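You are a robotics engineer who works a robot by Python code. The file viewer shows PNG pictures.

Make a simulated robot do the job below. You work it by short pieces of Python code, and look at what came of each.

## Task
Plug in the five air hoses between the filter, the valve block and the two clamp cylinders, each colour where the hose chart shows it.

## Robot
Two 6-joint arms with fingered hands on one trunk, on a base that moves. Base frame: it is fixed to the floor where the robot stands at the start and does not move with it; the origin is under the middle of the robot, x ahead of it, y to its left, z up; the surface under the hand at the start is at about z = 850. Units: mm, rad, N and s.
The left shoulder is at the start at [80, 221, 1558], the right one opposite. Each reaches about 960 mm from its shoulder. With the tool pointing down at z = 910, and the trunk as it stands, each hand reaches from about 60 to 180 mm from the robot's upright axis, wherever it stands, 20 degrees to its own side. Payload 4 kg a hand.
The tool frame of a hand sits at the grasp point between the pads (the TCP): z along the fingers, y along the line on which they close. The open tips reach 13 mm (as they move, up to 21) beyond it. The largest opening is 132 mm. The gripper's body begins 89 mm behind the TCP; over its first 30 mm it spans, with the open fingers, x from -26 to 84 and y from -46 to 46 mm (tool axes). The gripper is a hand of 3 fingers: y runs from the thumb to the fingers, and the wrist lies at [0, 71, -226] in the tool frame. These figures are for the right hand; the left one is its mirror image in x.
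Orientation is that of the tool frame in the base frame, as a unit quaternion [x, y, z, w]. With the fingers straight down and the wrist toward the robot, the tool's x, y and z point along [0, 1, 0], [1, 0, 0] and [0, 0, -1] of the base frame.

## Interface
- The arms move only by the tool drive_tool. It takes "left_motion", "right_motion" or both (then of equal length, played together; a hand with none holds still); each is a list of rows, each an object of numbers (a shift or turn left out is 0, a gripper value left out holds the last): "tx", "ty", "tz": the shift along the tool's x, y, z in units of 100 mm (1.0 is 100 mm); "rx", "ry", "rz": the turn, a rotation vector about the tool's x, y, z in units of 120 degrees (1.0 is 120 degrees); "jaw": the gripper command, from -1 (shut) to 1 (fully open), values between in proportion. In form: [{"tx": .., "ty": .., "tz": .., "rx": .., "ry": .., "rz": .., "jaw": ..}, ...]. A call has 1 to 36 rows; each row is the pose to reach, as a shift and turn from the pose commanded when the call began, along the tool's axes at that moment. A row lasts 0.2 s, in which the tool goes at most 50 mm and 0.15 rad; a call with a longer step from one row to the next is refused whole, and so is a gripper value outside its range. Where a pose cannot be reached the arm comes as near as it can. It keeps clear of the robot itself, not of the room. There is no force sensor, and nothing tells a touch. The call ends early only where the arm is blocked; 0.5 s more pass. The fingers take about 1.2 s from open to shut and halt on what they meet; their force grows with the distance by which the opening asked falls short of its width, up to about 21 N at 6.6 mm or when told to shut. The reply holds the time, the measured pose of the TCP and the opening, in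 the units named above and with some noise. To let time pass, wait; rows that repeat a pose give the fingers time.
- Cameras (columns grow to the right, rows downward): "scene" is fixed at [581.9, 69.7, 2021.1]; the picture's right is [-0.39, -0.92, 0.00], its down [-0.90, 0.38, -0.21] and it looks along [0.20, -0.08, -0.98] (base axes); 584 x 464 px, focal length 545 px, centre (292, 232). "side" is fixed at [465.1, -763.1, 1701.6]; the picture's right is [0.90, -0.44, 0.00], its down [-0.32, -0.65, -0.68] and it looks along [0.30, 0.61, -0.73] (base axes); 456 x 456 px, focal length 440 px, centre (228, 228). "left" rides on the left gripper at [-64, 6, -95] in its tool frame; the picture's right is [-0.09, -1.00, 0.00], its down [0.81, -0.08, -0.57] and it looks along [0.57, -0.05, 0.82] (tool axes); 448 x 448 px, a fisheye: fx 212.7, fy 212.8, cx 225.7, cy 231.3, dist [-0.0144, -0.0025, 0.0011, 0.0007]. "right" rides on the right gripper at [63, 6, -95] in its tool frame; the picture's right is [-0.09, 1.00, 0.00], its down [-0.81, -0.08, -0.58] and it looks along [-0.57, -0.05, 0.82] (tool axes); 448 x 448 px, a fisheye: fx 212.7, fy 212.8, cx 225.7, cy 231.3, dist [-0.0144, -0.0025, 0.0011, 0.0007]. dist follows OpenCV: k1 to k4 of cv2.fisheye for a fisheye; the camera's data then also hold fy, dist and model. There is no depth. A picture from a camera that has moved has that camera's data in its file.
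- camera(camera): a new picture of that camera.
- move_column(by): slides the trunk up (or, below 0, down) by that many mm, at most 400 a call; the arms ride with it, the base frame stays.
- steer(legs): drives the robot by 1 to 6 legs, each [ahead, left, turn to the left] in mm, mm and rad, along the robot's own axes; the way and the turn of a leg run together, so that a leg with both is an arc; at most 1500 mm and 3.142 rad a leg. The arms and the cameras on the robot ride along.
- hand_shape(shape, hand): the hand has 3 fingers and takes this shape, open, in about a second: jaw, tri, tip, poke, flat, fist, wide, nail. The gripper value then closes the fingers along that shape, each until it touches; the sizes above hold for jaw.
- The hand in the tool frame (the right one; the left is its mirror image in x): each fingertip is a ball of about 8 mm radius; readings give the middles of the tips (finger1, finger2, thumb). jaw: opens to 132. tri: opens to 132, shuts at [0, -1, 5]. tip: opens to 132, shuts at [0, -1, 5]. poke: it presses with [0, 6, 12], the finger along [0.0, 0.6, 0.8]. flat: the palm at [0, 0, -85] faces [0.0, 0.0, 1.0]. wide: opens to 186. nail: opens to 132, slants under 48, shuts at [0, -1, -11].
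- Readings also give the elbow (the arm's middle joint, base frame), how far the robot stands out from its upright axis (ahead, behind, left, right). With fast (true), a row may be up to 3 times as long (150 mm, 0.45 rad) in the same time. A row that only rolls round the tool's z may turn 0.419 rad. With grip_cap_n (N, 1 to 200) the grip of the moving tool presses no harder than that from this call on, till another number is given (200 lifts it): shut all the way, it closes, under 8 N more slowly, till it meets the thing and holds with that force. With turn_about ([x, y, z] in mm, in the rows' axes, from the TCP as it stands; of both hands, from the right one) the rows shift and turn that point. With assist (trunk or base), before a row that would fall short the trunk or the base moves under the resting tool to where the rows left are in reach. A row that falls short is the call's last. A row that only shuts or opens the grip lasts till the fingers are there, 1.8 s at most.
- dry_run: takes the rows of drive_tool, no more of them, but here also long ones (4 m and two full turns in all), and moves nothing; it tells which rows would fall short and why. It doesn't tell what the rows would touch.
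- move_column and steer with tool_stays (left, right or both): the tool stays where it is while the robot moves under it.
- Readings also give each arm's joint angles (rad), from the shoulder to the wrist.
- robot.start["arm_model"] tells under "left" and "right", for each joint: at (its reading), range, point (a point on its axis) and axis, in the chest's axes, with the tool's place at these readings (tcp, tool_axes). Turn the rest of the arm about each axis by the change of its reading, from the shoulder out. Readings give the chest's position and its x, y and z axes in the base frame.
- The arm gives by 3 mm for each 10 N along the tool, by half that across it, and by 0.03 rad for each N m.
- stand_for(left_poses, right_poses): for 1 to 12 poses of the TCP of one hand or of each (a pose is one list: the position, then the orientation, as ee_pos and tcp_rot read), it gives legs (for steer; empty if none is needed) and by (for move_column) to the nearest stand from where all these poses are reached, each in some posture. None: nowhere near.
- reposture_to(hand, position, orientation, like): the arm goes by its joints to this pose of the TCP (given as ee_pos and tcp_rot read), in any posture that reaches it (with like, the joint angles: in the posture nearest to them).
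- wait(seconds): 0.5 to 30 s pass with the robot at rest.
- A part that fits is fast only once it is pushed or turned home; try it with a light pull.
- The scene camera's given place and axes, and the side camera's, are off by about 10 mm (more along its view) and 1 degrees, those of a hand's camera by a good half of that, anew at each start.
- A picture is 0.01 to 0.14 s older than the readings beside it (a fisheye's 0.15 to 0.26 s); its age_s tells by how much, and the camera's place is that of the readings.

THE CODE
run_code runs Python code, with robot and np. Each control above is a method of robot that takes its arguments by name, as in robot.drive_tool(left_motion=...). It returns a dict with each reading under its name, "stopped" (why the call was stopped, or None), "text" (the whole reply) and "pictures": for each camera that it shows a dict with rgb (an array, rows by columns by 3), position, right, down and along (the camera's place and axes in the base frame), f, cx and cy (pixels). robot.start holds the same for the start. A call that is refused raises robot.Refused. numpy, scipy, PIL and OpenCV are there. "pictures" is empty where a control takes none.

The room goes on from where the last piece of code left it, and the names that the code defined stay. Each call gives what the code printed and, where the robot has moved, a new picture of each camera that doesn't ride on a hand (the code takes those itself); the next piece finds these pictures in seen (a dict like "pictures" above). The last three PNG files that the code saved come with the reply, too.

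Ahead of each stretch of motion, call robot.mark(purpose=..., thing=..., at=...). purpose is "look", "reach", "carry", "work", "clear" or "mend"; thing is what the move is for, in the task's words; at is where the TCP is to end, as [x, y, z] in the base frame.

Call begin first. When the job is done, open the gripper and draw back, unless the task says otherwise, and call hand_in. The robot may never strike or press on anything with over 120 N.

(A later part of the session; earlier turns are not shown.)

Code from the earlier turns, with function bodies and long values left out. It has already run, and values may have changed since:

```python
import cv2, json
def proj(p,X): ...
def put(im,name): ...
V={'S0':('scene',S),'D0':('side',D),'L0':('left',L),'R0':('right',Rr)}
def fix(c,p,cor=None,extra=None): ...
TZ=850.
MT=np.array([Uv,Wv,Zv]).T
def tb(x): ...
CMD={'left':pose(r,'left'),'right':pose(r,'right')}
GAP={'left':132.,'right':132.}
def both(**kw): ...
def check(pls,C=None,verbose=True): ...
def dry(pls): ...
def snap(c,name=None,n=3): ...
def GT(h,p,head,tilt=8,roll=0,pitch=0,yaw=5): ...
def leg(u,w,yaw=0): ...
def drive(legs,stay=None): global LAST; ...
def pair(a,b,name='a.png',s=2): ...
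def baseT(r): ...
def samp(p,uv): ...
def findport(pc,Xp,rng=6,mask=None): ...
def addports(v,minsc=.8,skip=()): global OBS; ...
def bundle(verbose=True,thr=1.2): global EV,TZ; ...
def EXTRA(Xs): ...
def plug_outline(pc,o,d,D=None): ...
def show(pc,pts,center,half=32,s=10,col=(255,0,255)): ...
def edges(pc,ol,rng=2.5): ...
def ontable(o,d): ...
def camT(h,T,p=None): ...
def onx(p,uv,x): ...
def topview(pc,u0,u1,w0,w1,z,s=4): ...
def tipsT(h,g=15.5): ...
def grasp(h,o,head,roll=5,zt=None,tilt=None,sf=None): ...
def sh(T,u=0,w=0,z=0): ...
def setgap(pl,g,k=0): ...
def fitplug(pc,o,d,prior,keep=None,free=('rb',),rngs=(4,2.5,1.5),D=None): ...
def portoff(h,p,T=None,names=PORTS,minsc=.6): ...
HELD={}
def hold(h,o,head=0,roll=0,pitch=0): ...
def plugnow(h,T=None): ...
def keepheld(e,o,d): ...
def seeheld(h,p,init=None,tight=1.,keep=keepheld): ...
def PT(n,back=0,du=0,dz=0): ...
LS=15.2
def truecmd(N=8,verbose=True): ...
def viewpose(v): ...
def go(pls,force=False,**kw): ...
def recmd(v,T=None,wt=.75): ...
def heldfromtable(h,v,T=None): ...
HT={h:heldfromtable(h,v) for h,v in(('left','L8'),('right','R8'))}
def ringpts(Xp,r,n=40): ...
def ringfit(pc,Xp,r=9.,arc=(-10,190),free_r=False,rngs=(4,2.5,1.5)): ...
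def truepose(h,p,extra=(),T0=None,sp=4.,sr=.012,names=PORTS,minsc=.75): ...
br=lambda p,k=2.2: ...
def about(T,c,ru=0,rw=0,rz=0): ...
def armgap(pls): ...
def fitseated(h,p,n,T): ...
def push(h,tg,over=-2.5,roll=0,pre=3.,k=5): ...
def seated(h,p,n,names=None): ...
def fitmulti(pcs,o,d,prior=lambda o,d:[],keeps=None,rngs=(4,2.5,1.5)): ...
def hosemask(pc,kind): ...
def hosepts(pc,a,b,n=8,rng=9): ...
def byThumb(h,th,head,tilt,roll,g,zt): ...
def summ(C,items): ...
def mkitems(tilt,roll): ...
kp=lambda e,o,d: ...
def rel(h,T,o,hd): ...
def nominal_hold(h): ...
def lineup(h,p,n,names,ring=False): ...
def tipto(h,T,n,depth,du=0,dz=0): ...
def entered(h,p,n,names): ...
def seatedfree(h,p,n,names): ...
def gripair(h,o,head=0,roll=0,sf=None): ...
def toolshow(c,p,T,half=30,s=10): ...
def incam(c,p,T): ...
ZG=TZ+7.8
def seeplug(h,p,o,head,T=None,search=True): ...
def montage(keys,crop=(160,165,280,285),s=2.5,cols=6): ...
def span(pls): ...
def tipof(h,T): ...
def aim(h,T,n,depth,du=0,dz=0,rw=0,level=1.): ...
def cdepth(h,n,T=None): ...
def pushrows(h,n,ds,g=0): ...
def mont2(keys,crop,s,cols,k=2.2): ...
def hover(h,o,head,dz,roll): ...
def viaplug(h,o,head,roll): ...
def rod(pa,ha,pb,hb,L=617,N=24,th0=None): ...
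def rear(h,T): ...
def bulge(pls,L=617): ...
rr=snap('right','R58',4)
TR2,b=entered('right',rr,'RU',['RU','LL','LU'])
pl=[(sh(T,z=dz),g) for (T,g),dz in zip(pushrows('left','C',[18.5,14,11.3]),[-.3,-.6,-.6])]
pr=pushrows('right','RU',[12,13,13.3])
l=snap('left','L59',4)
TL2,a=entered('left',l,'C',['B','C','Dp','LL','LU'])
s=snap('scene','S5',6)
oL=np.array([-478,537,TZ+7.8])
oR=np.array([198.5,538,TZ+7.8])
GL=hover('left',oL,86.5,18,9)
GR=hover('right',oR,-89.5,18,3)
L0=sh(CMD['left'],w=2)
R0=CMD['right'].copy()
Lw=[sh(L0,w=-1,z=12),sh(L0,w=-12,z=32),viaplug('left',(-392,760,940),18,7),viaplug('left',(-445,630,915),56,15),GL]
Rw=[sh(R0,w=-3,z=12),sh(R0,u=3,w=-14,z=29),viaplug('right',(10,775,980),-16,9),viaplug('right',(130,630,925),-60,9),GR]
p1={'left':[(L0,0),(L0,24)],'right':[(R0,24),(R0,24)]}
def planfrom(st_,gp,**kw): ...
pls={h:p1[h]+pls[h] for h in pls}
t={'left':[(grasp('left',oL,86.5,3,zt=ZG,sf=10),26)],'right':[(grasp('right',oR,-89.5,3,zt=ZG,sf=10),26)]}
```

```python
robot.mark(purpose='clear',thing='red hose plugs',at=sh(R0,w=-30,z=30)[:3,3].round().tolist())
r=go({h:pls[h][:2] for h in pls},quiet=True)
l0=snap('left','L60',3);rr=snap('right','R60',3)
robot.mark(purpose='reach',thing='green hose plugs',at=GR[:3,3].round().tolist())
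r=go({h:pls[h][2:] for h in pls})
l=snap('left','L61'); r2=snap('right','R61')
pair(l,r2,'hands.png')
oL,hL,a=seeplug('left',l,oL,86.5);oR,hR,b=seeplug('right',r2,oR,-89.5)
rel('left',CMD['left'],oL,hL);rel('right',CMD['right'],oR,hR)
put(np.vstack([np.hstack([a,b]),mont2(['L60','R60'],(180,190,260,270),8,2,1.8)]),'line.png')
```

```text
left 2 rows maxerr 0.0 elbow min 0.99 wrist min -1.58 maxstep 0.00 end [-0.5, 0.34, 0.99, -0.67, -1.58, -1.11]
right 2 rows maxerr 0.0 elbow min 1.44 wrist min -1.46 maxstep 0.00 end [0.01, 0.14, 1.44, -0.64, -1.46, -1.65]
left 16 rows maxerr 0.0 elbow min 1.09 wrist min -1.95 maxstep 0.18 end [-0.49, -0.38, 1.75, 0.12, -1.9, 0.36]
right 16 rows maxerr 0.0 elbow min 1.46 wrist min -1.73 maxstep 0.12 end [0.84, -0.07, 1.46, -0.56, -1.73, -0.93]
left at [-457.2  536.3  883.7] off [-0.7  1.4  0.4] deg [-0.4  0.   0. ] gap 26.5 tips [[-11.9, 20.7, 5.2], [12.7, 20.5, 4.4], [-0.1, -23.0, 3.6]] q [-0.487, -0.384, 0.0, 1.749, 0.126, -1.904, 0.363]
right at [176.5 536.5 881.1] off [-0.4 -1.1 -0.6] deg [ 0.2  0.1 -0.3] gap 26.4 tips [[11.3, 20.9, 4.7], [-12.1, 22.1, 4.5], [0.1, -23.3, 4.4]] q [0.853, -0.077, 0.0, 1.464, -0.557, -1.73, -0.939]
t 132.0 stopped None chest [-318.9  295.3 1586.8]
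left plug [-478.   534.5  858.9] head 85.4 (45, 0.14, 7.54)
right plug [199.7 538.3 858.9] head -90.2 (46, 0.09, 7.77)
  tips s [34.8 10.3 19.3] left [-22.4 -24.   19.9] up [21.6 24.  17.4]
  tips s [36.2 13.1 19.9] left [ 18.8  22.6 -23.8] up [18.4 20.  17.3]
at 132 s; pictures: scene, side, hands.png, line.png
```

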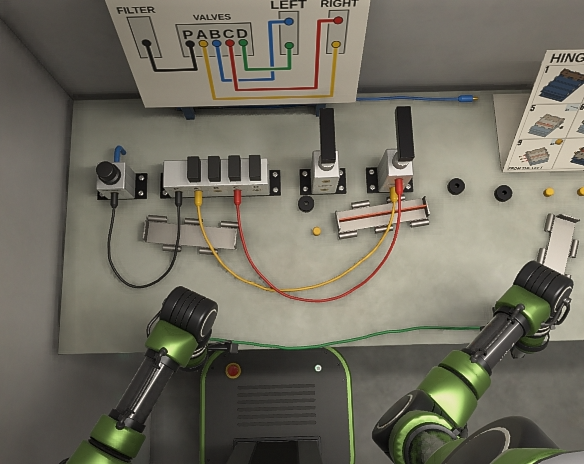

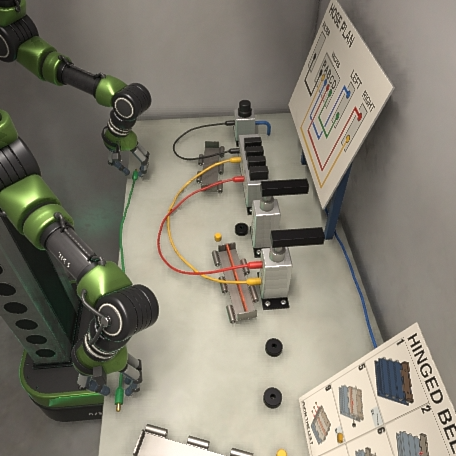

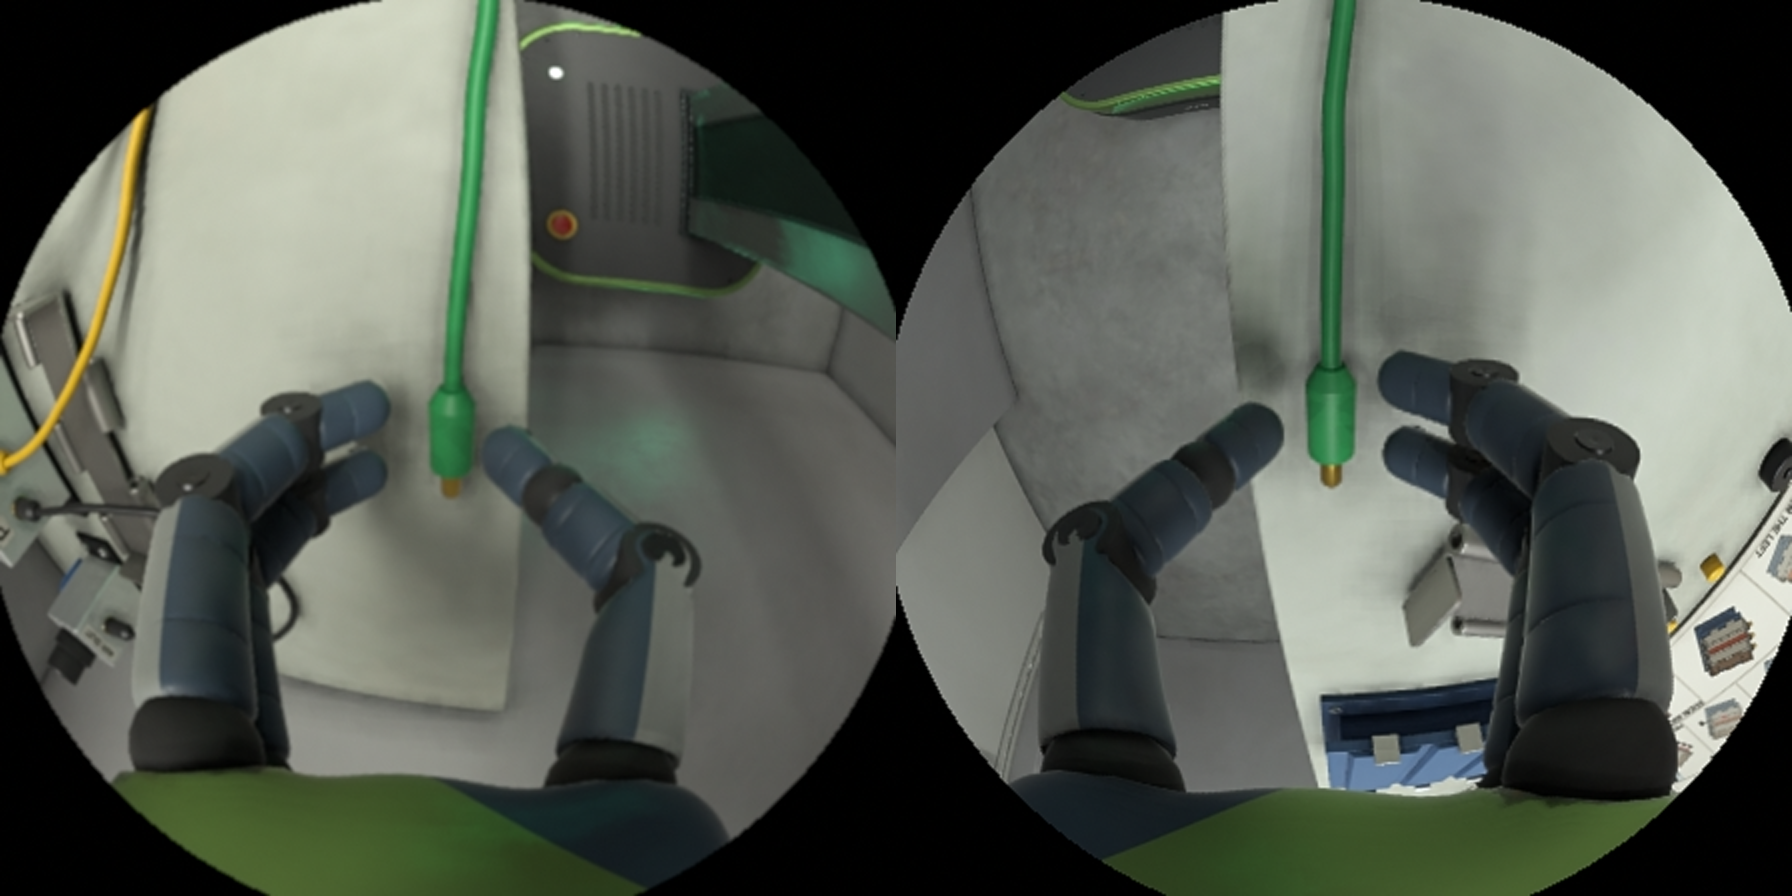

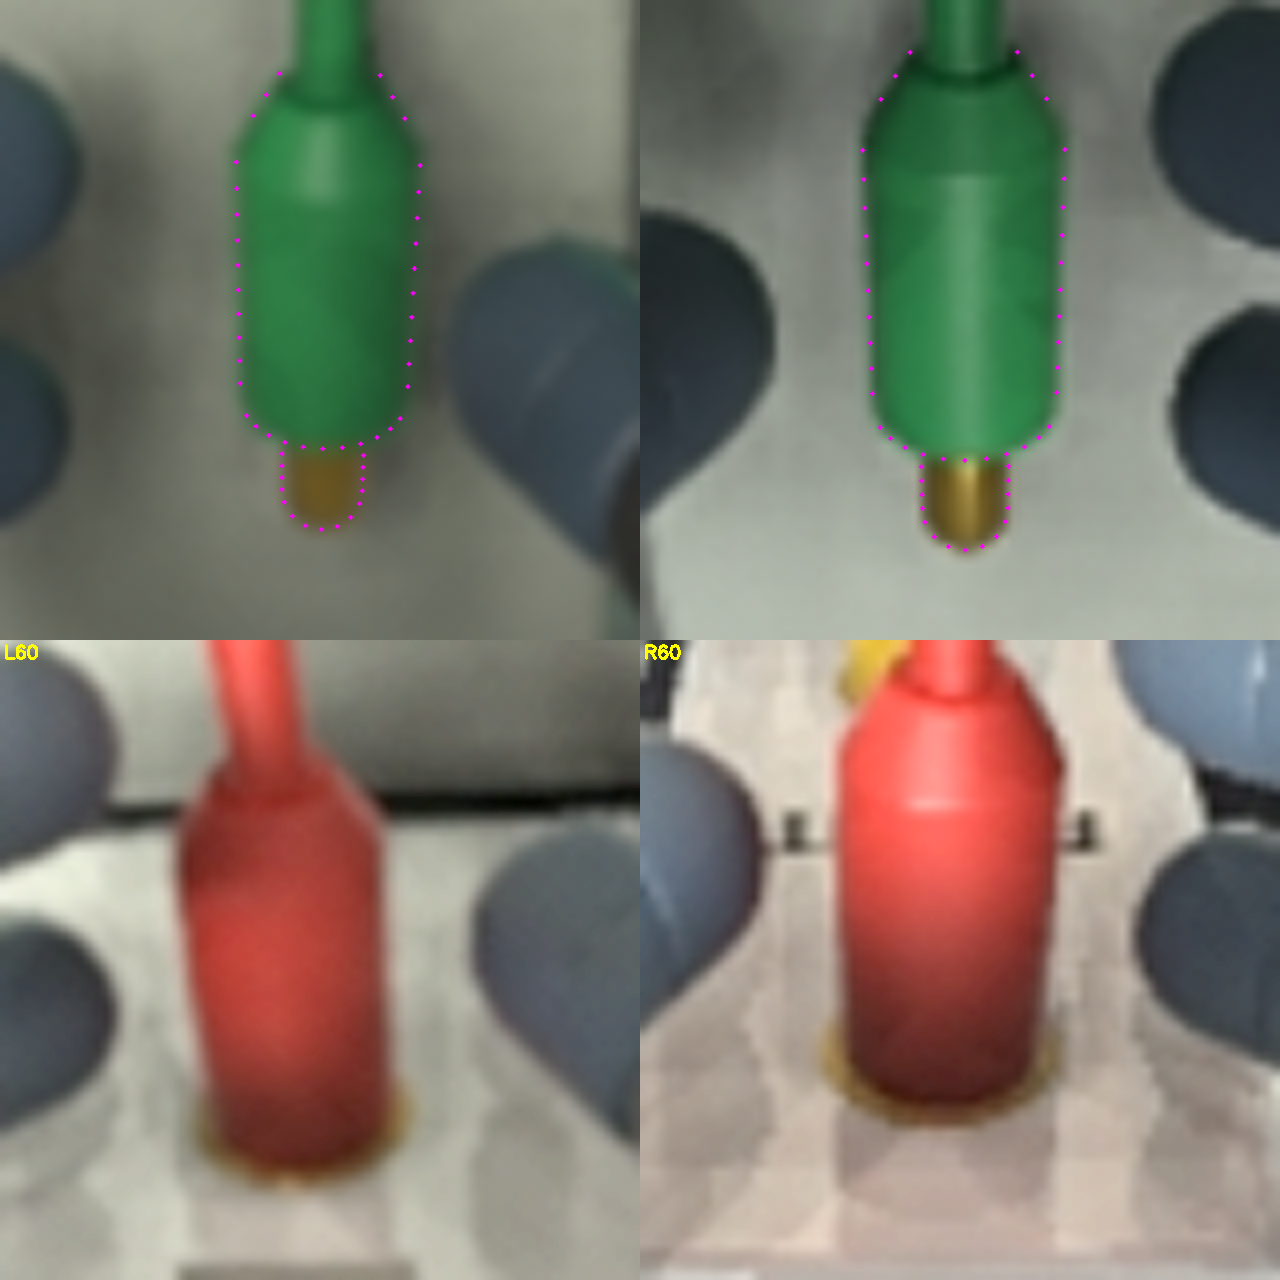

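```python
GL=grasp('left',oL,hL,3,zt=ZG,sf=10);GR=grasp('right',oR,hR,3,zt=ZG,sf=10)
pls=both(left=dict(wps=[GL],v=9,wv=.06,gap=23.5),right=dict(wps=[GR],v=9,wv=.06))
r=go(pls)
l=snap('left','L62'); r2=snap('right','R62')
oL,hL,a=seeplug('left',l,oL,hL,sh(CMD['left'],z=1));oR,hR,b=seeplug('right',r2,oR,hR,sh(CMD['right'],z=1))
rel('left',sh(CMD['left'],z=1),oL,hL);rel('right',sh(CMD['right'],z=1),oR,hR)
pair(l,r2,'hands.png')
```

```text
left 4 rows maxerr 0.0 elbow min 1.61 wrist min -1.95 maxstep 0.05 end [-0.45, -0.31, 1.61, 0.13, -1.95, 0.3]
right 4 rows maxerr 0.0 elbow min 1.37 wrist min -1.72 maxstep 0.03 end [0.85, -0.05, 1.37, -0.55, -1.69, -0.89]
left at [-458.5  532.2  866.4] off [-0.9 -0.4  2.7] deg [-0.3 -0.3  0. ] gap 24.1 tips [[-11.3, 20.0, 4.7], [11.7, 19.8, 5.1], [-0.4, -20.6, 3.5]] q [-0.452, -0.314, 0.0, 1.625, 0.136, -1.953, 0.302]
right at [178.7 536.8 865.1] off [-0.4 -1.3  1.4] deg [-0.3  0.   0. ] gap 27.3 tips [[11.3, 20.9, 4.7], [-12.1, 22.1, 4.5], [0.7, -22.3, 4.6]] q [0.853, -0.047, 0.0, 1.382, -0.555, -1.693, -0.904]
t 133.2 stopped None chest [-319.6  293.1 1586.7]
left plug [-477.8  536.   858.9] head 85.1 (45, 0.17, 7.7)
right plug [198.3 538.2 858.9] head -90.0 (46, 0.1, 7.82)
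  tips s [33.4 10.5 18.7] left [-17.4 -19.4  22. ] up [1.4 2.3 1.3]
  tips s [32.3  9.2 17.4] left [ 19.8  23.3 -22.1] up [1.4 3.  0.1]
at 133 s; pictures: scene, side, hands.png
```

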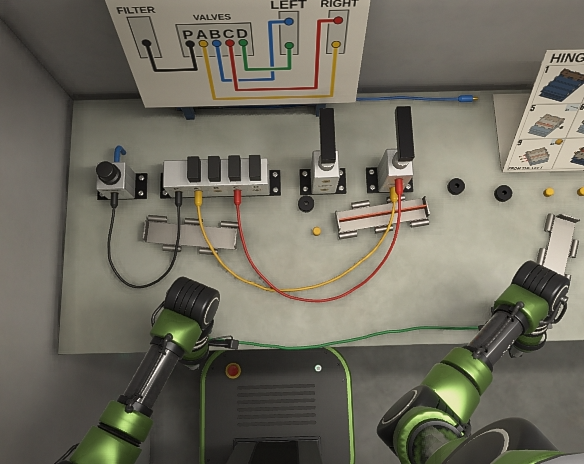

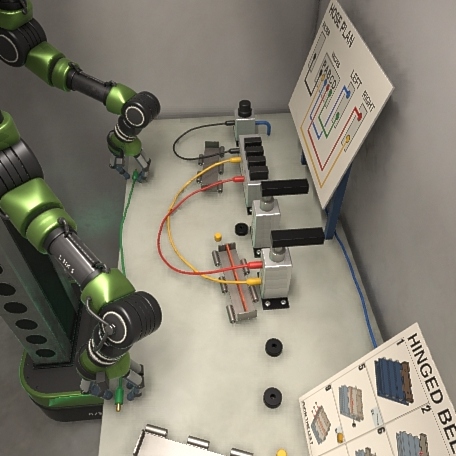

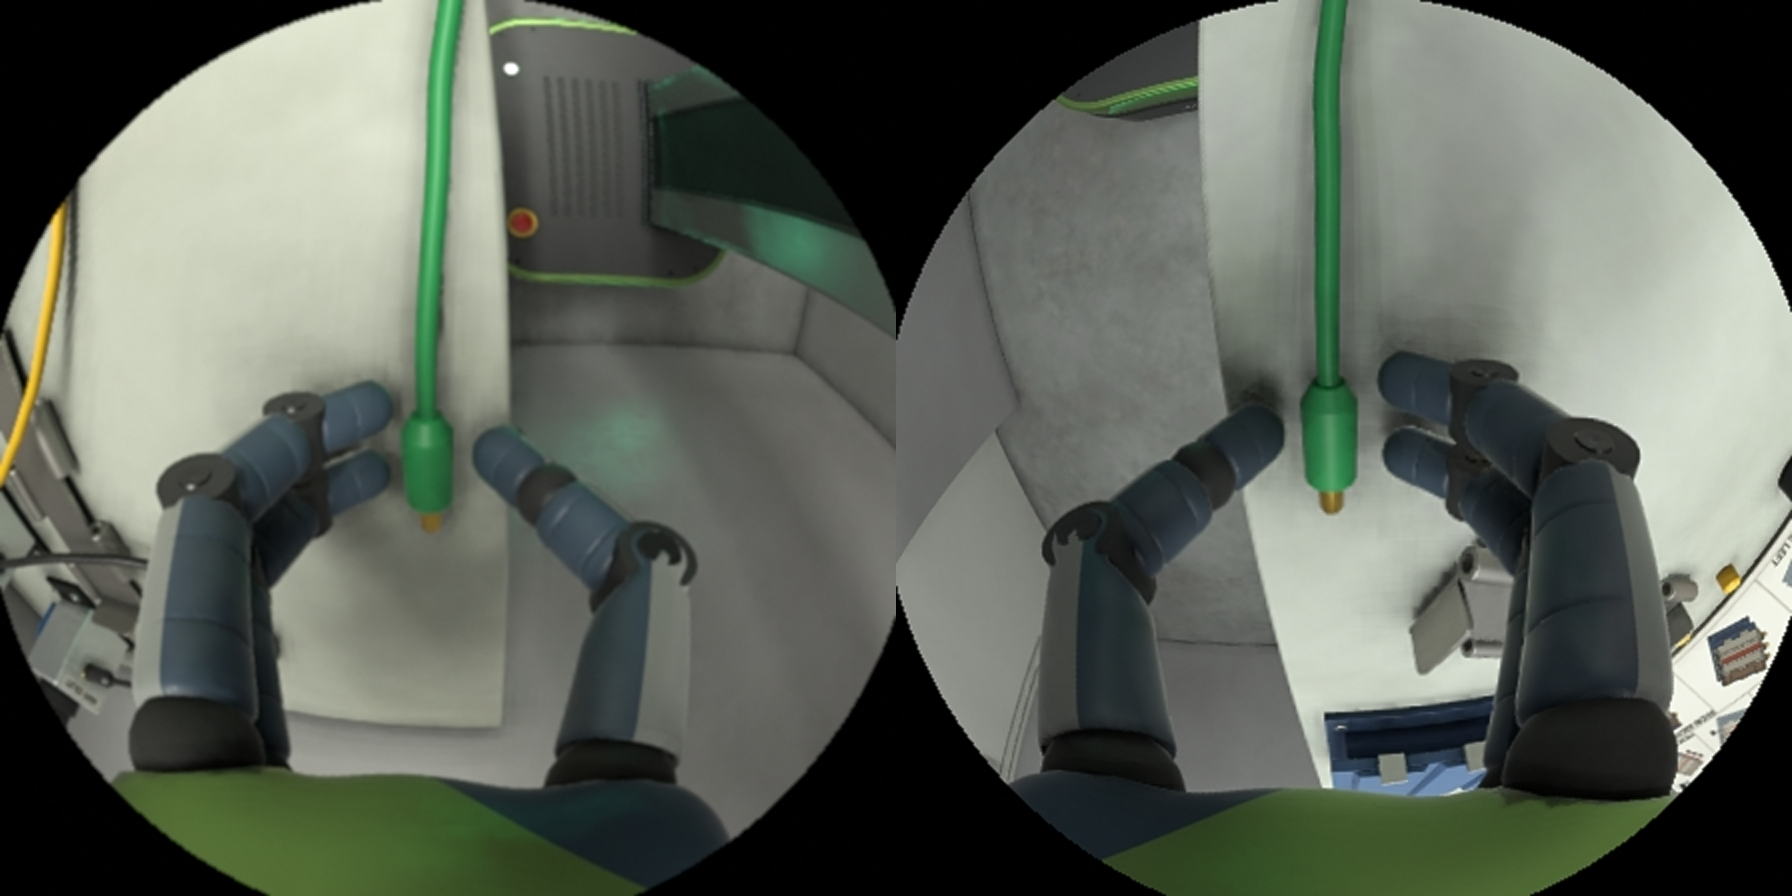

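```python
r=go({'left':[(CMD['left'],0)]*2,'right':[(CMD['right'],0)]*2})
l=snap('left','L63'); rr=snap('right','R63')
ims=[]
for h,v,p,dz in(('left','L63',l,1.6),('right','R63',rr,1.3)):
    HT[h]=heldfromtable(h,v,sh(CMD[h],z=dz))
    HELD[h],im=seeheld(h,p,HT[h]);ims.append(im)
put(np.hstack(ims),'held.png')
s=fix('scene',snap('scene','S6',6));d=fix('side',snap('side','D7',6))
def colscore(c,name):
    c=np.asarray(c,float);R,G,B=c[...,0],c[...,1],c[...,2];m=c.mean(-1)+20
    return {'red':(R-G)/m-np.maximum(G-B-25,0)/m*2,'yellow':(np.minimum(R,G*1.3)-B)/m-np.maximum(R-G-60,0)/m*2,'green':(G-R)/m+(B-R)/m*.5,'blue':(B-R)/m}[name]
def trace(name,ws,us,s=s,d=d,zs=np.arange(853,975,2.)):
    out=[]
    for w in ws:
        U,Z=np.meshgrid(us,zs);Pw=np.stack([U,np.full_like(U,w),Z],-1).reshape(-1,3)@MT.T
        sc=np.minimum(colscore(samp(s,proj(s,Pw)),name),colscore(samp(d,proj(d,Pw)),name));k=sc.argmax()
        out.append((int(U.ravel()[k]),w,int(Z.ravel()[k]),round(float(sc[k]),2)))
    return out
print('red R',trace('red',[620,640,660,680,700,720,740],np.arange(-200,0,1.5)))
print('red L',trace('red',[620,640,660,680,700,720,740,770],np.arange(-400,-230,1.5)))
print('yel L',trace('yellow',[650,680,700,720,740,770],np.arange(-480,-300,1.5)))
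print('yel R',trace('yellow',[650,680,700,720,740],np.arange(-190,0,1.5)))
```

```text
left 2 rows maxerr 0.0 elbow min 1.61 wrist min -1.95 maxstep 0.00 end [-0.45, -0.3, 1.61, 0.13, -1.95, 0.3]
right 2 rows maxerr 0.0 elbow min 1.37 wrist min -1.69 maxstep 0.00 end [0.84, -0.04, 1.37, -0.55, -1.69, -0.89]
left at [-457.4  533.   865.2] off [0.1 0.5 1.5] deg [-0.1 -0.1  0. ] gap 10.3 tips [[-11.9, 11.1, 4.8], [12.0, 12.1, 5.0], [-0.3, -13.0, 3.0]] q [-0.452, -0.316, 0.0, 1.623, 0.134, -1.95, 0.304]
right at [179.6 540.1 864.2] off [0.4 2.  0.5] deg [-0.1  0.   0.1] gap 12.9 tips [[12.5, 9.6, 4.7], [-11.3, 9.7, 4.8], [-0.4, -15.3, 2.4]] q [0.853, -0.049, 0.0, 1.381, -0.553, -1.688, -0.904]
t 134.8 stopped None chest [-319.6  295.4 1586. ]
left from table [22.4 -2.5  7.6] [0.994, -0.097, 0.049] (26, 0.2, 7.61) hand [-457.6  532.6  865.3] cmd [-457.6  532.6  863.7]
left held [22.5 -2.5  7.7] [0.994, -0.099, 0.048] vs [22.4 -2.5  7.6] [0.994, -0.097, 0.049] (26, 0.2, 7.62)
right from table [-20.3  -3.3   7.1] [-0.994, -0.1, 0.044] (28, 0.15, 7.72) hand [179.1 538.1 865. ] cmd [179.1 538.1 863.7]
right held [-20.2  -3.3   7. ] [-0.994, -0.101, 0.039] vs [-20.3  -3.3   7.1] [-0.994, -0.1, 0.044] (28, 0.14, 7.75)
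red R [(-146, 620, 855, 0.75), (-111, 640, 865, 0.8), (-89, 660, 877, 0.79), (-72, 680, 891, 0.74), (-57, 700, 907, 0.84), (-48, 720, 917, 0.78), (-44, 740, 925, 0.77)]
red L [(-271, 620, 859, 0.68), (-307, 640, 857, 0.77), (-326, 660, 861, 0.65), (-343, 680, 869, 0.55), (-353, 700, 875, 0.55), (-361, 720, 879, 0.56), (-364, 740, 883, 0.71), (-368, 770, 893, 0.66)]
yel L [(-346, 650, 861, 0.59), (-399, 680, 863, 0.61), (-418, 700, 867, 0.64), (-426, 720, 877, 0.71), (-441, 740, 877, 0.65), (-453, 770, 885, 0.66)]
yel R [(-170, 650, 853, 0.67), (-124, 680, 859, 0.64), (-100, 700, 859, 0.64), (-76, 720, 865, 0.66), (-62, 740, 869, 0.69)]
at 135 s; pictures: scene, side, held.png
```

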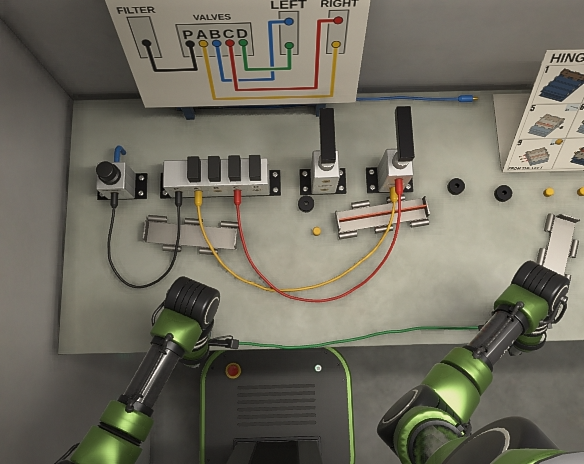

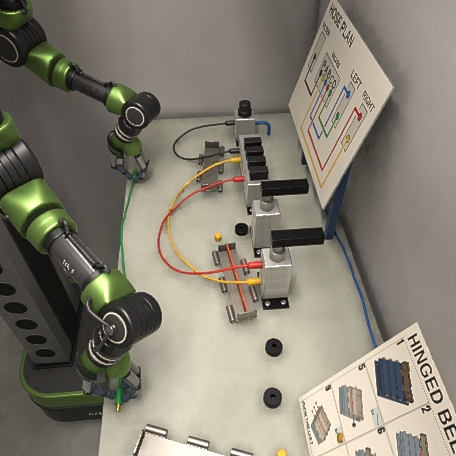

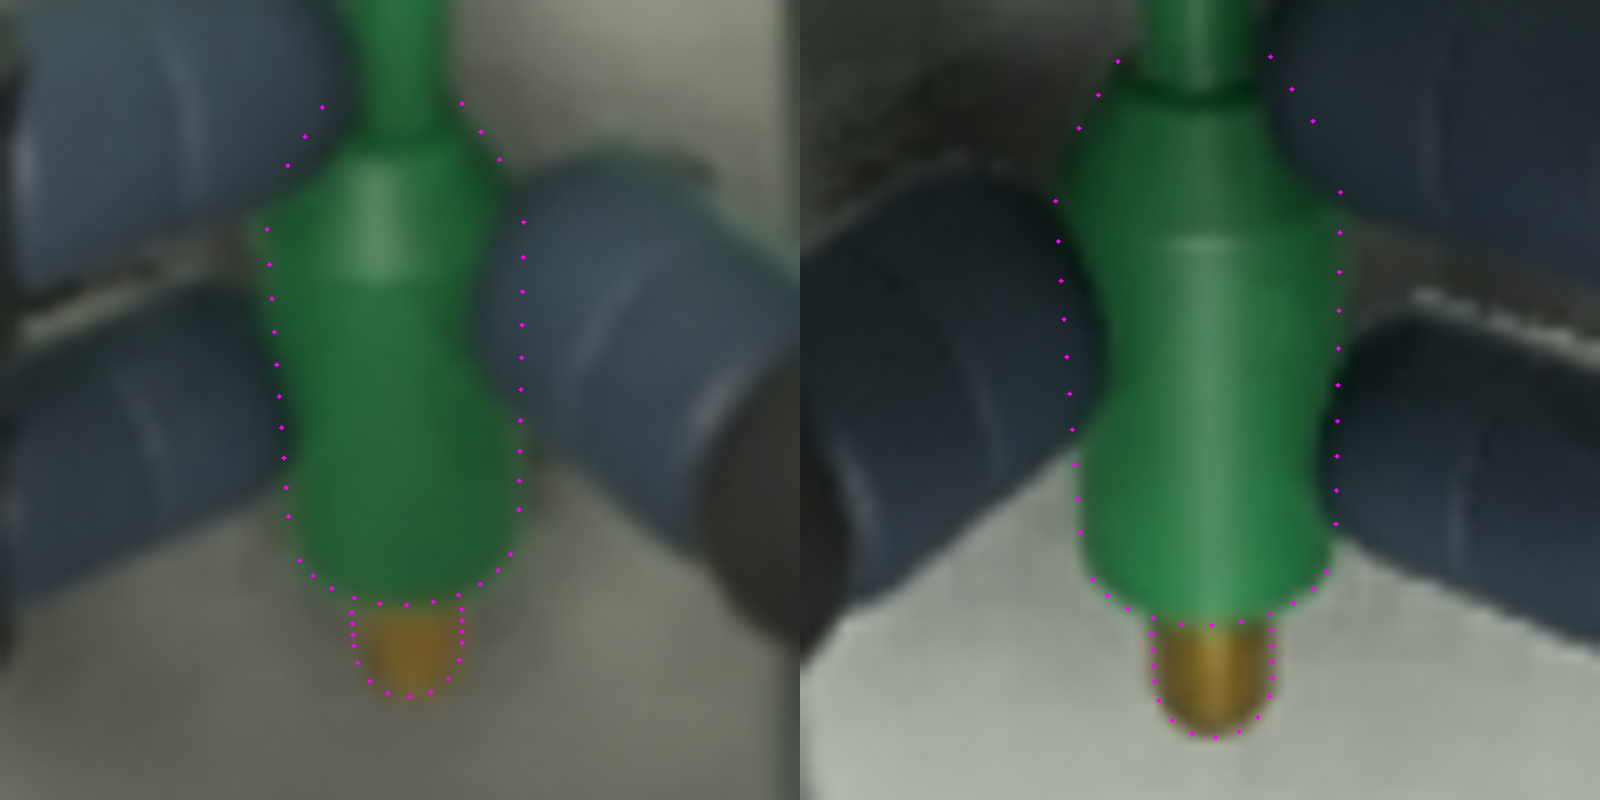

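```python
Lw=[hold('left',(-476,545,873),81,8),hold('left',(-478,600,905),66,15),hold('left',(-480,690,928),38,13),hold('left',(-478,752,935),14,7),hold('left',(-472,778,932),4,5)]
Rw=[hold('right',(196,547,873),-86,5),hold('right',(178,605,910),-72,9),hold('right',(95,690,955),-46,12),hold('right',(-40,738,962),-22,12),hold('right',(-150,768,935),-6,11),hold('right',(-183,797,904),-1,12),hold('right',PT('LL',LS+11,dz=1),0,12)]
pls=both(left=dict(wps=Lw,v=33,wv=.11),right=dict(wps=Rw,v=33,wv=.11))
check(pls);dry(pls);print(armgap(pls));print(span(pls));print(bulge(pls))
for k in range(len(pls['left'])): print(k,plugnow('left',pls['left'][k][0]),plugnow('right',pls['right'][k][0]))
t={'left':[pls['left'][-1]],'right':[(sh(pls['right'][-1][0],w=35),0)]};print(armgap(t));check(t);dry(t)
```

```text
left 19 rows maxerr 0.0 elbow min 1.53 wrist min -1.94 maxstep 0.12 end [-0.31, 0.02, 1.53, -0.61, -1.68, -1.29]
right 19 rows maxerr 0.0 elbow min 1.27 wrist min -1.71 maxstep 0.12 end [-0.26, 0.15, 1.27, -0.5, -1.47, -1.32]
every row is in reach
left fingertips at the last pose, as now bent (base frame): [[860.0, 154.0, 934.0], [882.0, 143.0, 935.0], [880.0, 171.0, 934.0]]
right fingertips at the last pose, as now bent (base frame): [[801.0, -107.0, 895.0], [824.0, -114.0, 896.0], [805.0, -135.0, 893.0]]
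[297, 285, 282, 285, 290, 297, 303, 306, 302, 291, 271, 238, 204, 168, 133, 105, 87, 82, 82]
[612, 603, 597, 591, 580, 564, 546, 526, 502, 474, 446, 417, 389, 360, 333, 310, 293, 289, 289]
[(502, 503), (500, 500), (516, 518), (539, 542), (552, 556), (555, 558), (556, 558), (554, 555), (547, 548), (539, 540), (533, 534), (530, 530), (526, 526), (521, 521), (518, 518), (521, 521), (527, 527), (537, 538), (543, 544)]
0 (array([-478.7,  537.4,  862.6]), 83.9, -0.2) (array([197.6, 542.6, 867.2]), -87.7, -0.2)
1 (array([-475.7,  546.4,  874.5]), 80.5, 0.0) (array([191.5, 561.6, 885.4]), -81.9, 0.1)
2 (array([-475.2,  560.1,  885.2]), 76.5, 0.2) (array([183.9, 587.9, 901. ]), -76.0, 0.0)
3 (array([-476.4,  577. ,  894.9]), 72.1, 0.1) (array([174.3, 613.2, 914.5]), -69.9, 0.0)
4 (array([-477.8,  595.1,  903.1]), 67.4, 0.0) (array([159.3, 635.3, 927.9]), -63.8, 0.0)
5 (array([-478.4,  612.2,  909.3]), 62.4, -0.0) (array([139.5, 655.4, 940.2]), -57.7, 0.0)
6 (array([-479. ,  628.9,  914.5]), 57.5, -0.1) (array([116.7, 674.1, 950. ]), -51.5, 0.0)
7 (array([-479.5,  645.1,  918.9]), 52.6, -0.1) (array([ 92.5, 691.8, 955.3]), -45.4, -0.0)
8 (array([-479.8,  660.8,  922.6]), 47.7, -0.0) (array([ 63.5, 706.6, 958. ]), -39.2, -0.0)
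9 (array([-480. ,  676. ,  925.7]), 42.8, -0.0) (array([ 31.2, 717.9, 960.1]), -33.4, -0.0)
10 (array([-480. ,  690.4,  928.1]), 37.8, -0.0) (array([ -1.7, 727.2, 961.4]), -28.0, -0.0)
11 (array([-479.9,  703.9,  930.2]), 33.0, -0.1) (array([-34.6, 736.4, 962. ]), -22.8, -0.0)
12 (array([-479.9,  716.4,  932.1]), 28.2, -0.1) (array([-67.6, 744.9, 959.9]), -17.8, -0.0)
13 (array([-479.7,  728.4,  933.6]), 23.4, -0.2) (array([-100.2,  751.3,  953.2]), -13.2, -0.0)
14 (array([-479.2,  740.1,  934.7]), 18.7, -0.1) (array([-131.4,  759.4,  943.2]), -8.8, -0.0)
15 (array([-478. ,  752.2,  935. ]), 13.9, 0.0) (array([-158.6,  773.4,  929.6]), -4.7, 0.0)
16 (array([-475.6,  764.7,  934.1]), 9.1, 0.0) (array([-179. ,  790.2,  909.9]), -1.7, 0.0)
17 (array([-473.1,  774.2,  932.7]), 5.5, 0.0) (array([-185.7,  809. ,  896.3]), -0.3, -0.0)
18 (array([-472.,  778.,  932.]), 4.0, -0.0) (array([-185.8,  817.6,  891.8]), 0.0, -0.0)
[91]
left 1 rows maxerr 0.0 elbow min 1.53 wrist min -1.68 maxstep 0.00 end [-0.31, 0.02, 1.53, -0.61, -1.68, -1.29]
right 1 rows maxerr 0.0 elbow min 1.13 wrist min -1.43 maxstep 0.00 end [-0.24, 0.25, 1.13, -0.5, -1.43, -1.32]
every row is in reach
left fingertips at the last pose, as now bent (base frame): [[860.0, 154.0, 934.0], [882.0, 143.0, 935.0], [880.0, 171.0, 934.0]]
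right fingertips at the last pose, as now bent (base frame): [[833.0, -120.0, 895.0], [856.0, -127.0, 896.0], [838.0, -148.0, 893.0]]
at 135 s; pictures: scene, side
```

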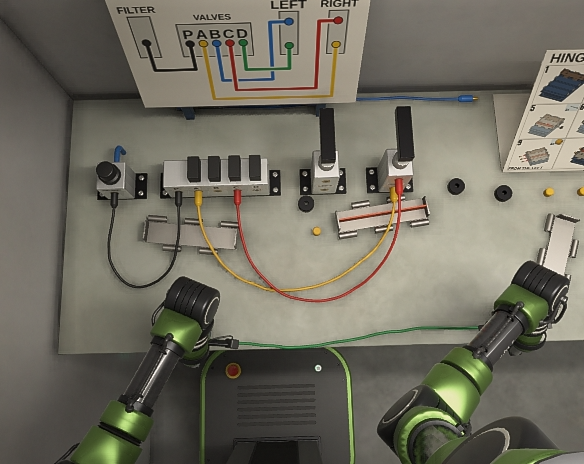

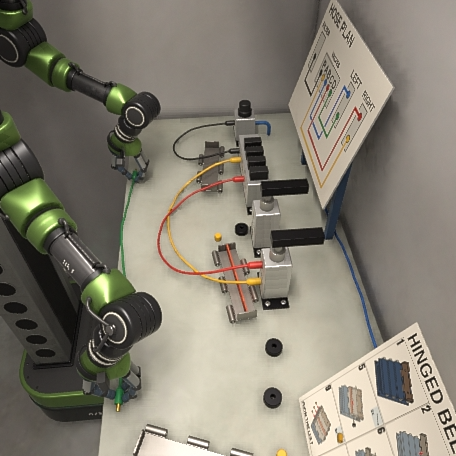

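```python
Lw=[hold('left',(-476,545,873),81,8),hold('left',(-478,600,905),66,15),hold('left',(-476,690,928),38,13),hold('left',(-464,752,935),14,7),hold('left',(-448,778,932),4,4)]
pls=both(left=dict(wps=Lw,v=33,wv=.11),right=dict(wps=Rw,v=33,wv=.11))
print(armgap(pls))
robot.mark(purpose='carry',thing='green hose',at=pls['right'][-1][0][:3,3].round().tolist())
r=go(pls)
l=snap('left','L64',4); rr=snap('right','R64',4)
pair(l,rr,'hands.png')
TR,b=lineup('right',rr,'LL',['LL','LU','Dp','B'])
HELD['left'],a=seeheld('left',l,HT['left'])
put(np.hstack([a,cv2.resize(b,(800,800))]),'line.png')
```

```text
[297, 285, 282, 285, 290, 297, 303, 305, 300, 288, 266, 233, 197, 160, 122, 91, 67, 56, 55]
left 19 rows maxerr 0.0 elbow min 1.49 wrist min -1.94 maxstep 0.12 end [-0.38, 0.05, 1.49, -0.61, -1.72, -1.23]
right 19 rows maxerr 0.0 elbow min 1.27 wrist min -1.71 maxstep 0.12 end [-0.26, 0.15, 1.27, -0.5, -1.47, -1.32]
left at [-444.6  755.8  939.5] off [2.  0.7 0.9] deg [-0.   0.1 -0. ] gap 9.6 tips [[-11.9, 11.1, 4.8], [11.8, 12.5, 5.3], [-0.3, -13.0, 3.0]] q [-0.387, 0.044, 0.0, 1.504, -0.614, -1.726, -1.229]
right at [-186.   798.2  897.1] off [-0.3  1.2 -1. ] deg [ 0.1  0.2 -0.2] gap 12.7 tips [[12.5, 11.2, 4.6], [-12.6, 10.7, 5.4], [0.4, -15.1, 2.8]] q [-0.264, 0.136, 0.0, 1.293, -0.497, -1.471, -1.323]
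t 139.2 stopped None chest [-320.   295.7 1586.4]
right held [-20.2  -3.3   7.3] [-0.992, -0.12, 0.038] vs [-20.3  -3.3   7.1] [-0.994, -0.1, 0.044] (25, 0.22, 7.71)
right true-cmd [0.2 1.6 0.6] [0.04, 0.21, -0.13] sd [0.3 0.2 0.2] ['LL', 'LU', 'Dp'] cost 4.8
  tip - port [ 0.5 -9.3  1.2] head -1.2 pitch 0.1
left held [22.2 -2.7  7.7] [0.991, -0.122, 0.046] vs [22.4 -2.5  7.6] [0.994, -0.097, 0.049] (28, 0.06, 7.72)
at 140 s; pictures: scene, side, hands.png, line.png
```

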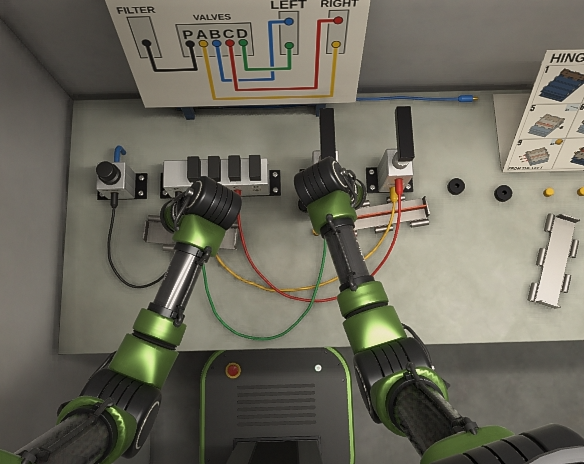

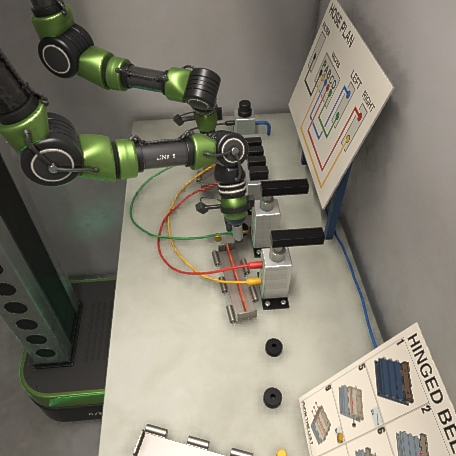

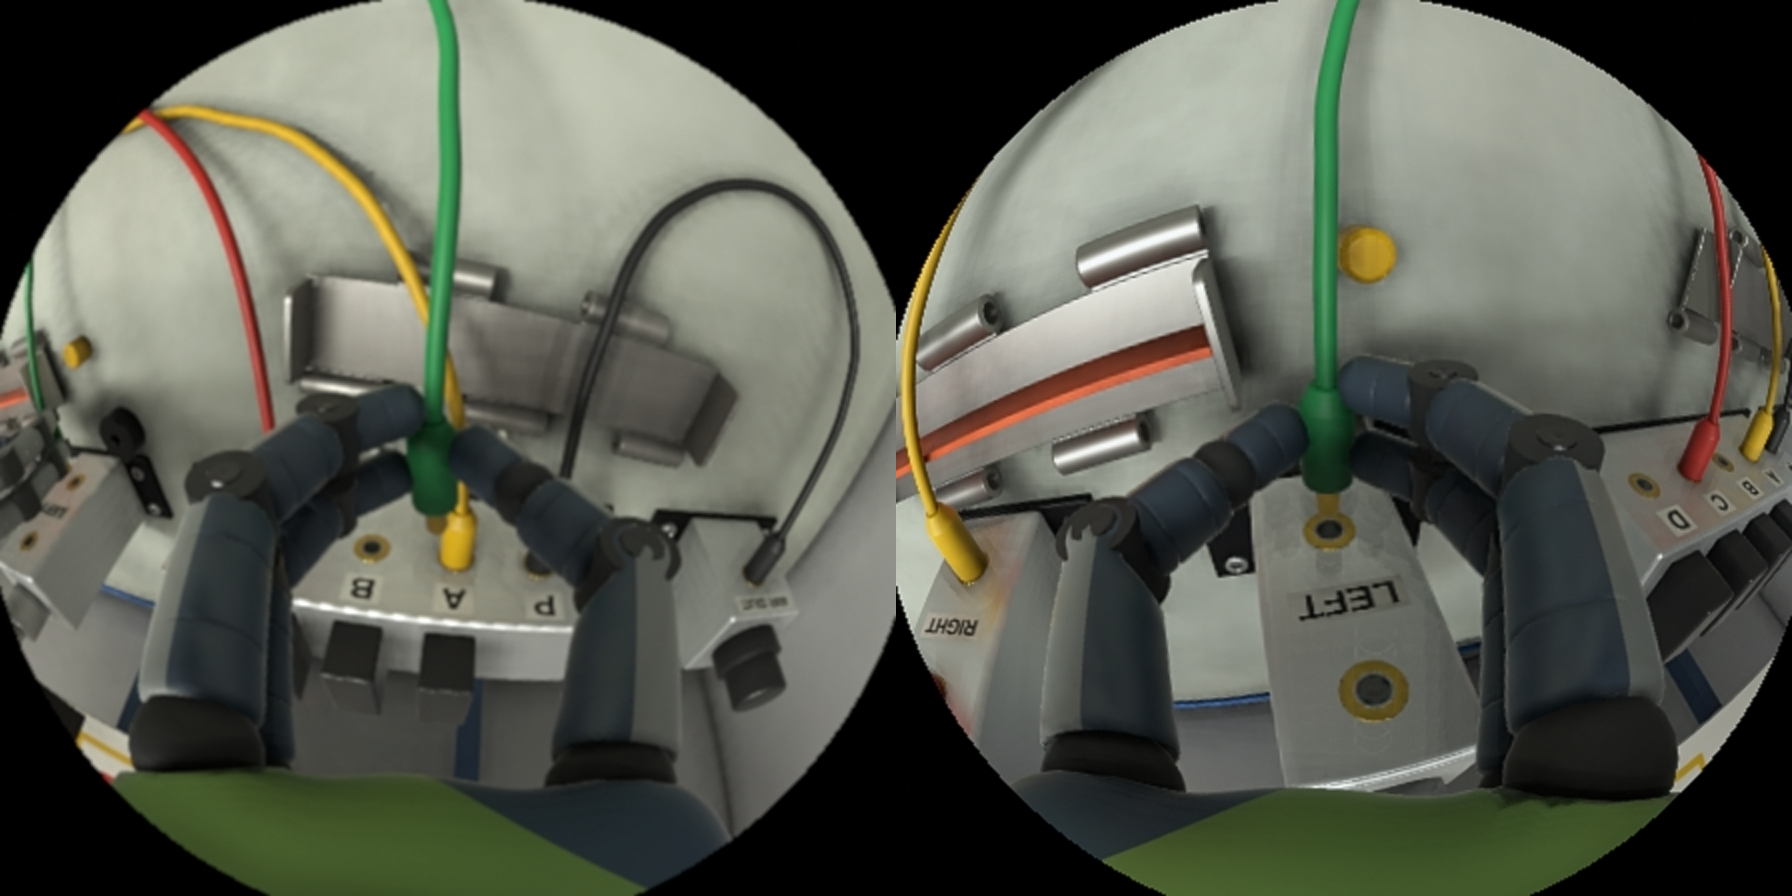

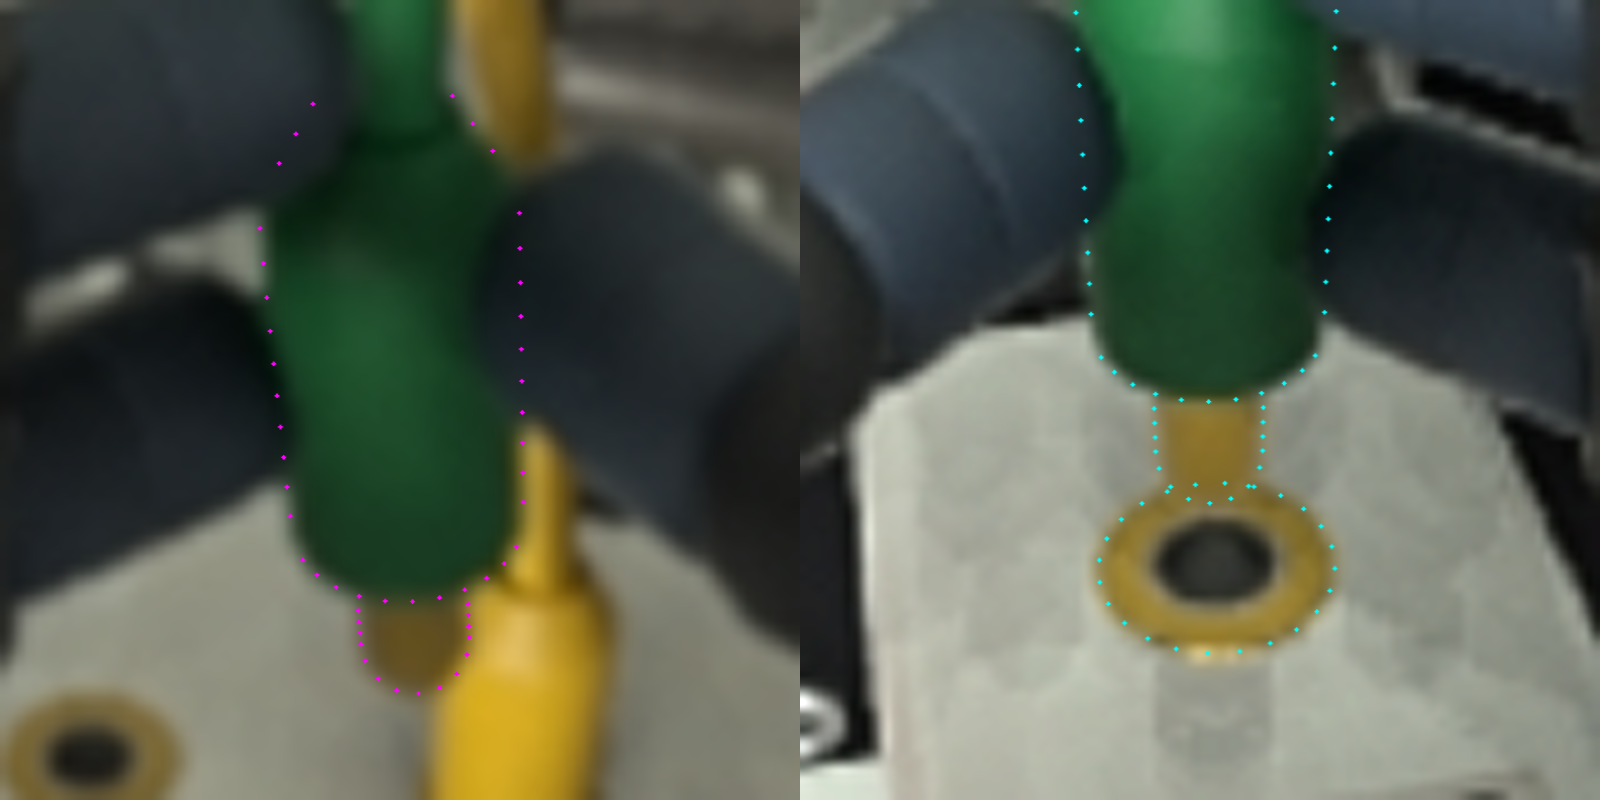

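```python
CR=aim('right',TR,'LL',4.5,dz=.2)
robot.mark(purpose='work',thing='green hose plug into LEFT lower port',at=sh(CR,w=10)[:3,3].round().tolist())
r=go({'right':[(sh(CR,w=-9.5),0),(sh(CR,w=-6),0),(sh(CR,w=-3),0),(CR,0)]})
rr=snap('right','R65',4)
TR2,b=entered('right',rr,'LL',['LL','LU','Dp','B'])
put(b,'line.png')
```

```text
right 4 rows maxerr 0.0 elbow min 1.22 wrist min -1.45 maxstep 0.01 end [-0.25, 0.19, 1.22, -0.5, -1.44, -1.34]
left at [-444.8  756.1  939.4] off [1.8 1.  0.8] deg [0.1 0.1 0.1] gap 9.6 tips [[-11.9, 11.1, 4.8], [11.8, 12.5, 5.3], [-0.3, -13.0, 3.0]] q [-0.386, 0.044, 0.0, 1.504, -0.614, -1.726, -1.227]
right at [-184.9  811.2  895.8] off [ 0.5  0.4 -1.2] deg [ 0.   0.2 -0.1] gap 12.7 tips [[11.8, 9.9, 4.7], [-12.6, 10.7, 5.4], [0.4, -15.1, 2.8]] q [-0.255, 0.173, 0.0, 1.239, -0.499, -1.443, -1.344]
t 141.1 stopped None chest [-320.1  295.8 1586.4]
right true-cmd [ 0.2 -0.7  0.3] [0.01, 0.27, -0.06] sd [0.3 0.1 0.2] ['LL', 'LU', 'Dp'] cost 0.3
  commanded depth 2.8; tip - port (as held before) [-0.   2.1 -0.1] finger gaps [38.5 14.3 24.2]
at 141 s; pictures: scene, side, line.png
```

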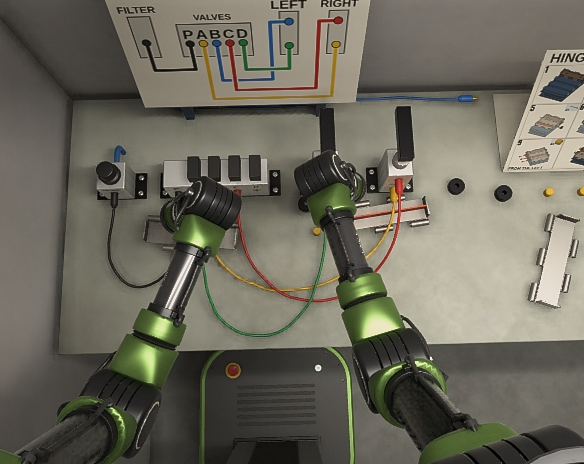

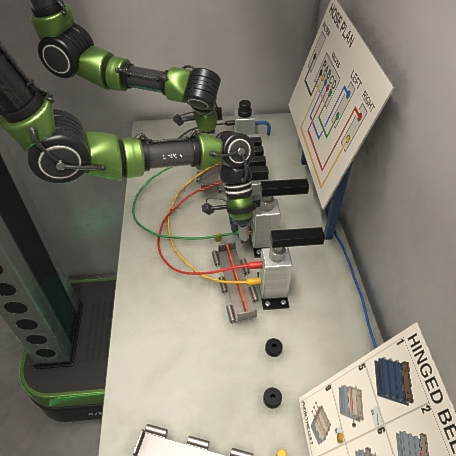

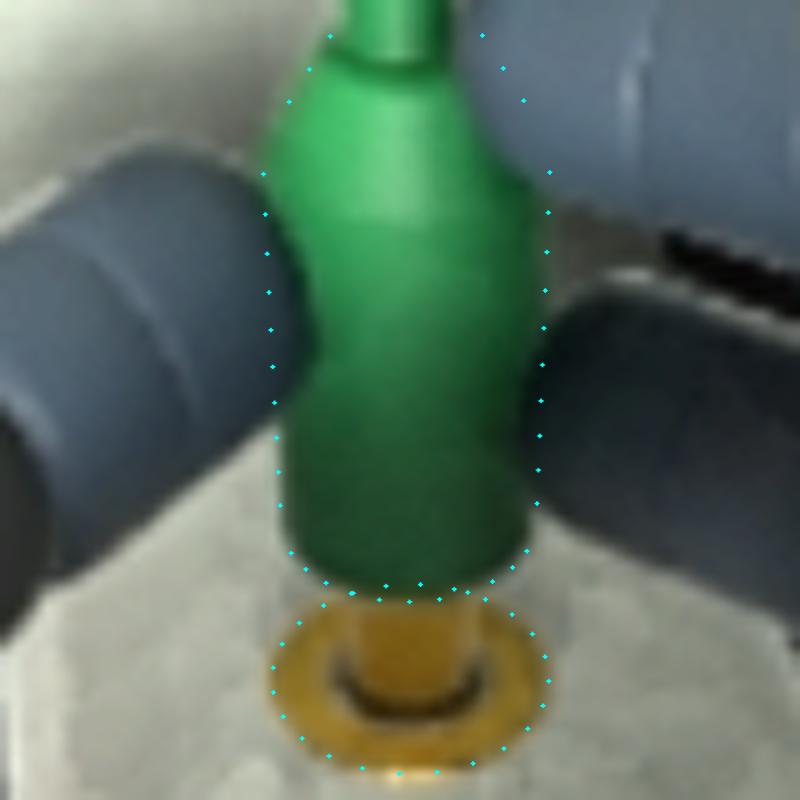

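```python
pr=[(sh(T,z=dz),g) for (T,g),dz in zip(pushrows('right','LL',[4.5,7.5,11,14.5,18,21.5,24]),[.8,.8,.8,1,1.2,1.4,1.5])]
r=go({'right':pr})
rr=snap('right','R66',4)
TR2,b=entered('right',rr,'LL',['LL','LU','Dp','B'])
put(b,'line.png')
```

```text
right 7 rows maxerr 0.0 elbow min 1.14 wrist min -1.44 maxstep 0.01 end [-0.24, 0.25, 1.14, -0.5, -1.42, -1.34]
left at [-445.6  755.   938.1] off [ 0.9 -0.1 -0.5] deg [0.1 0.1 0.1] gap 9.6 tips [[-11.9, 11.1, 4.8], [11.8, 12.5, 5.3], [-0.3, -13.0, 3.0]] q [-0.386, 0.047, 0.0, 1.499, -0.614, -1.724, -1.227]
right at [-183.1  823.7  896.2] off [ 2.3 -8.2 -2.3] deg [-0.8  0.1  0. ] gap 12.2 tips [[11.7, 11.1, 4.7], [-12.6, 10.7, 5.4], [0.1, -13.6, 1.9]] q [-0.244, 0.227, 0.0, 1.166, -0.497, -1.433, -1.353]
t 142.8 stopped None chest [-321.   293.3 1587.8]
right true-cmd [ 0.5 -7.3 -1.9] [-0.96, 0.33, 0.13] sd [0.3 0.1 0.2] ['LL', 'LU', 'Dp'] cost 10.3
  commanded depth 24.0; tip - port (as held before) [ 0.2 16.6 -1.4] finger gaps [24.  -0.2  9.5]
at 143 s; pictures: scene, side, line.png
```

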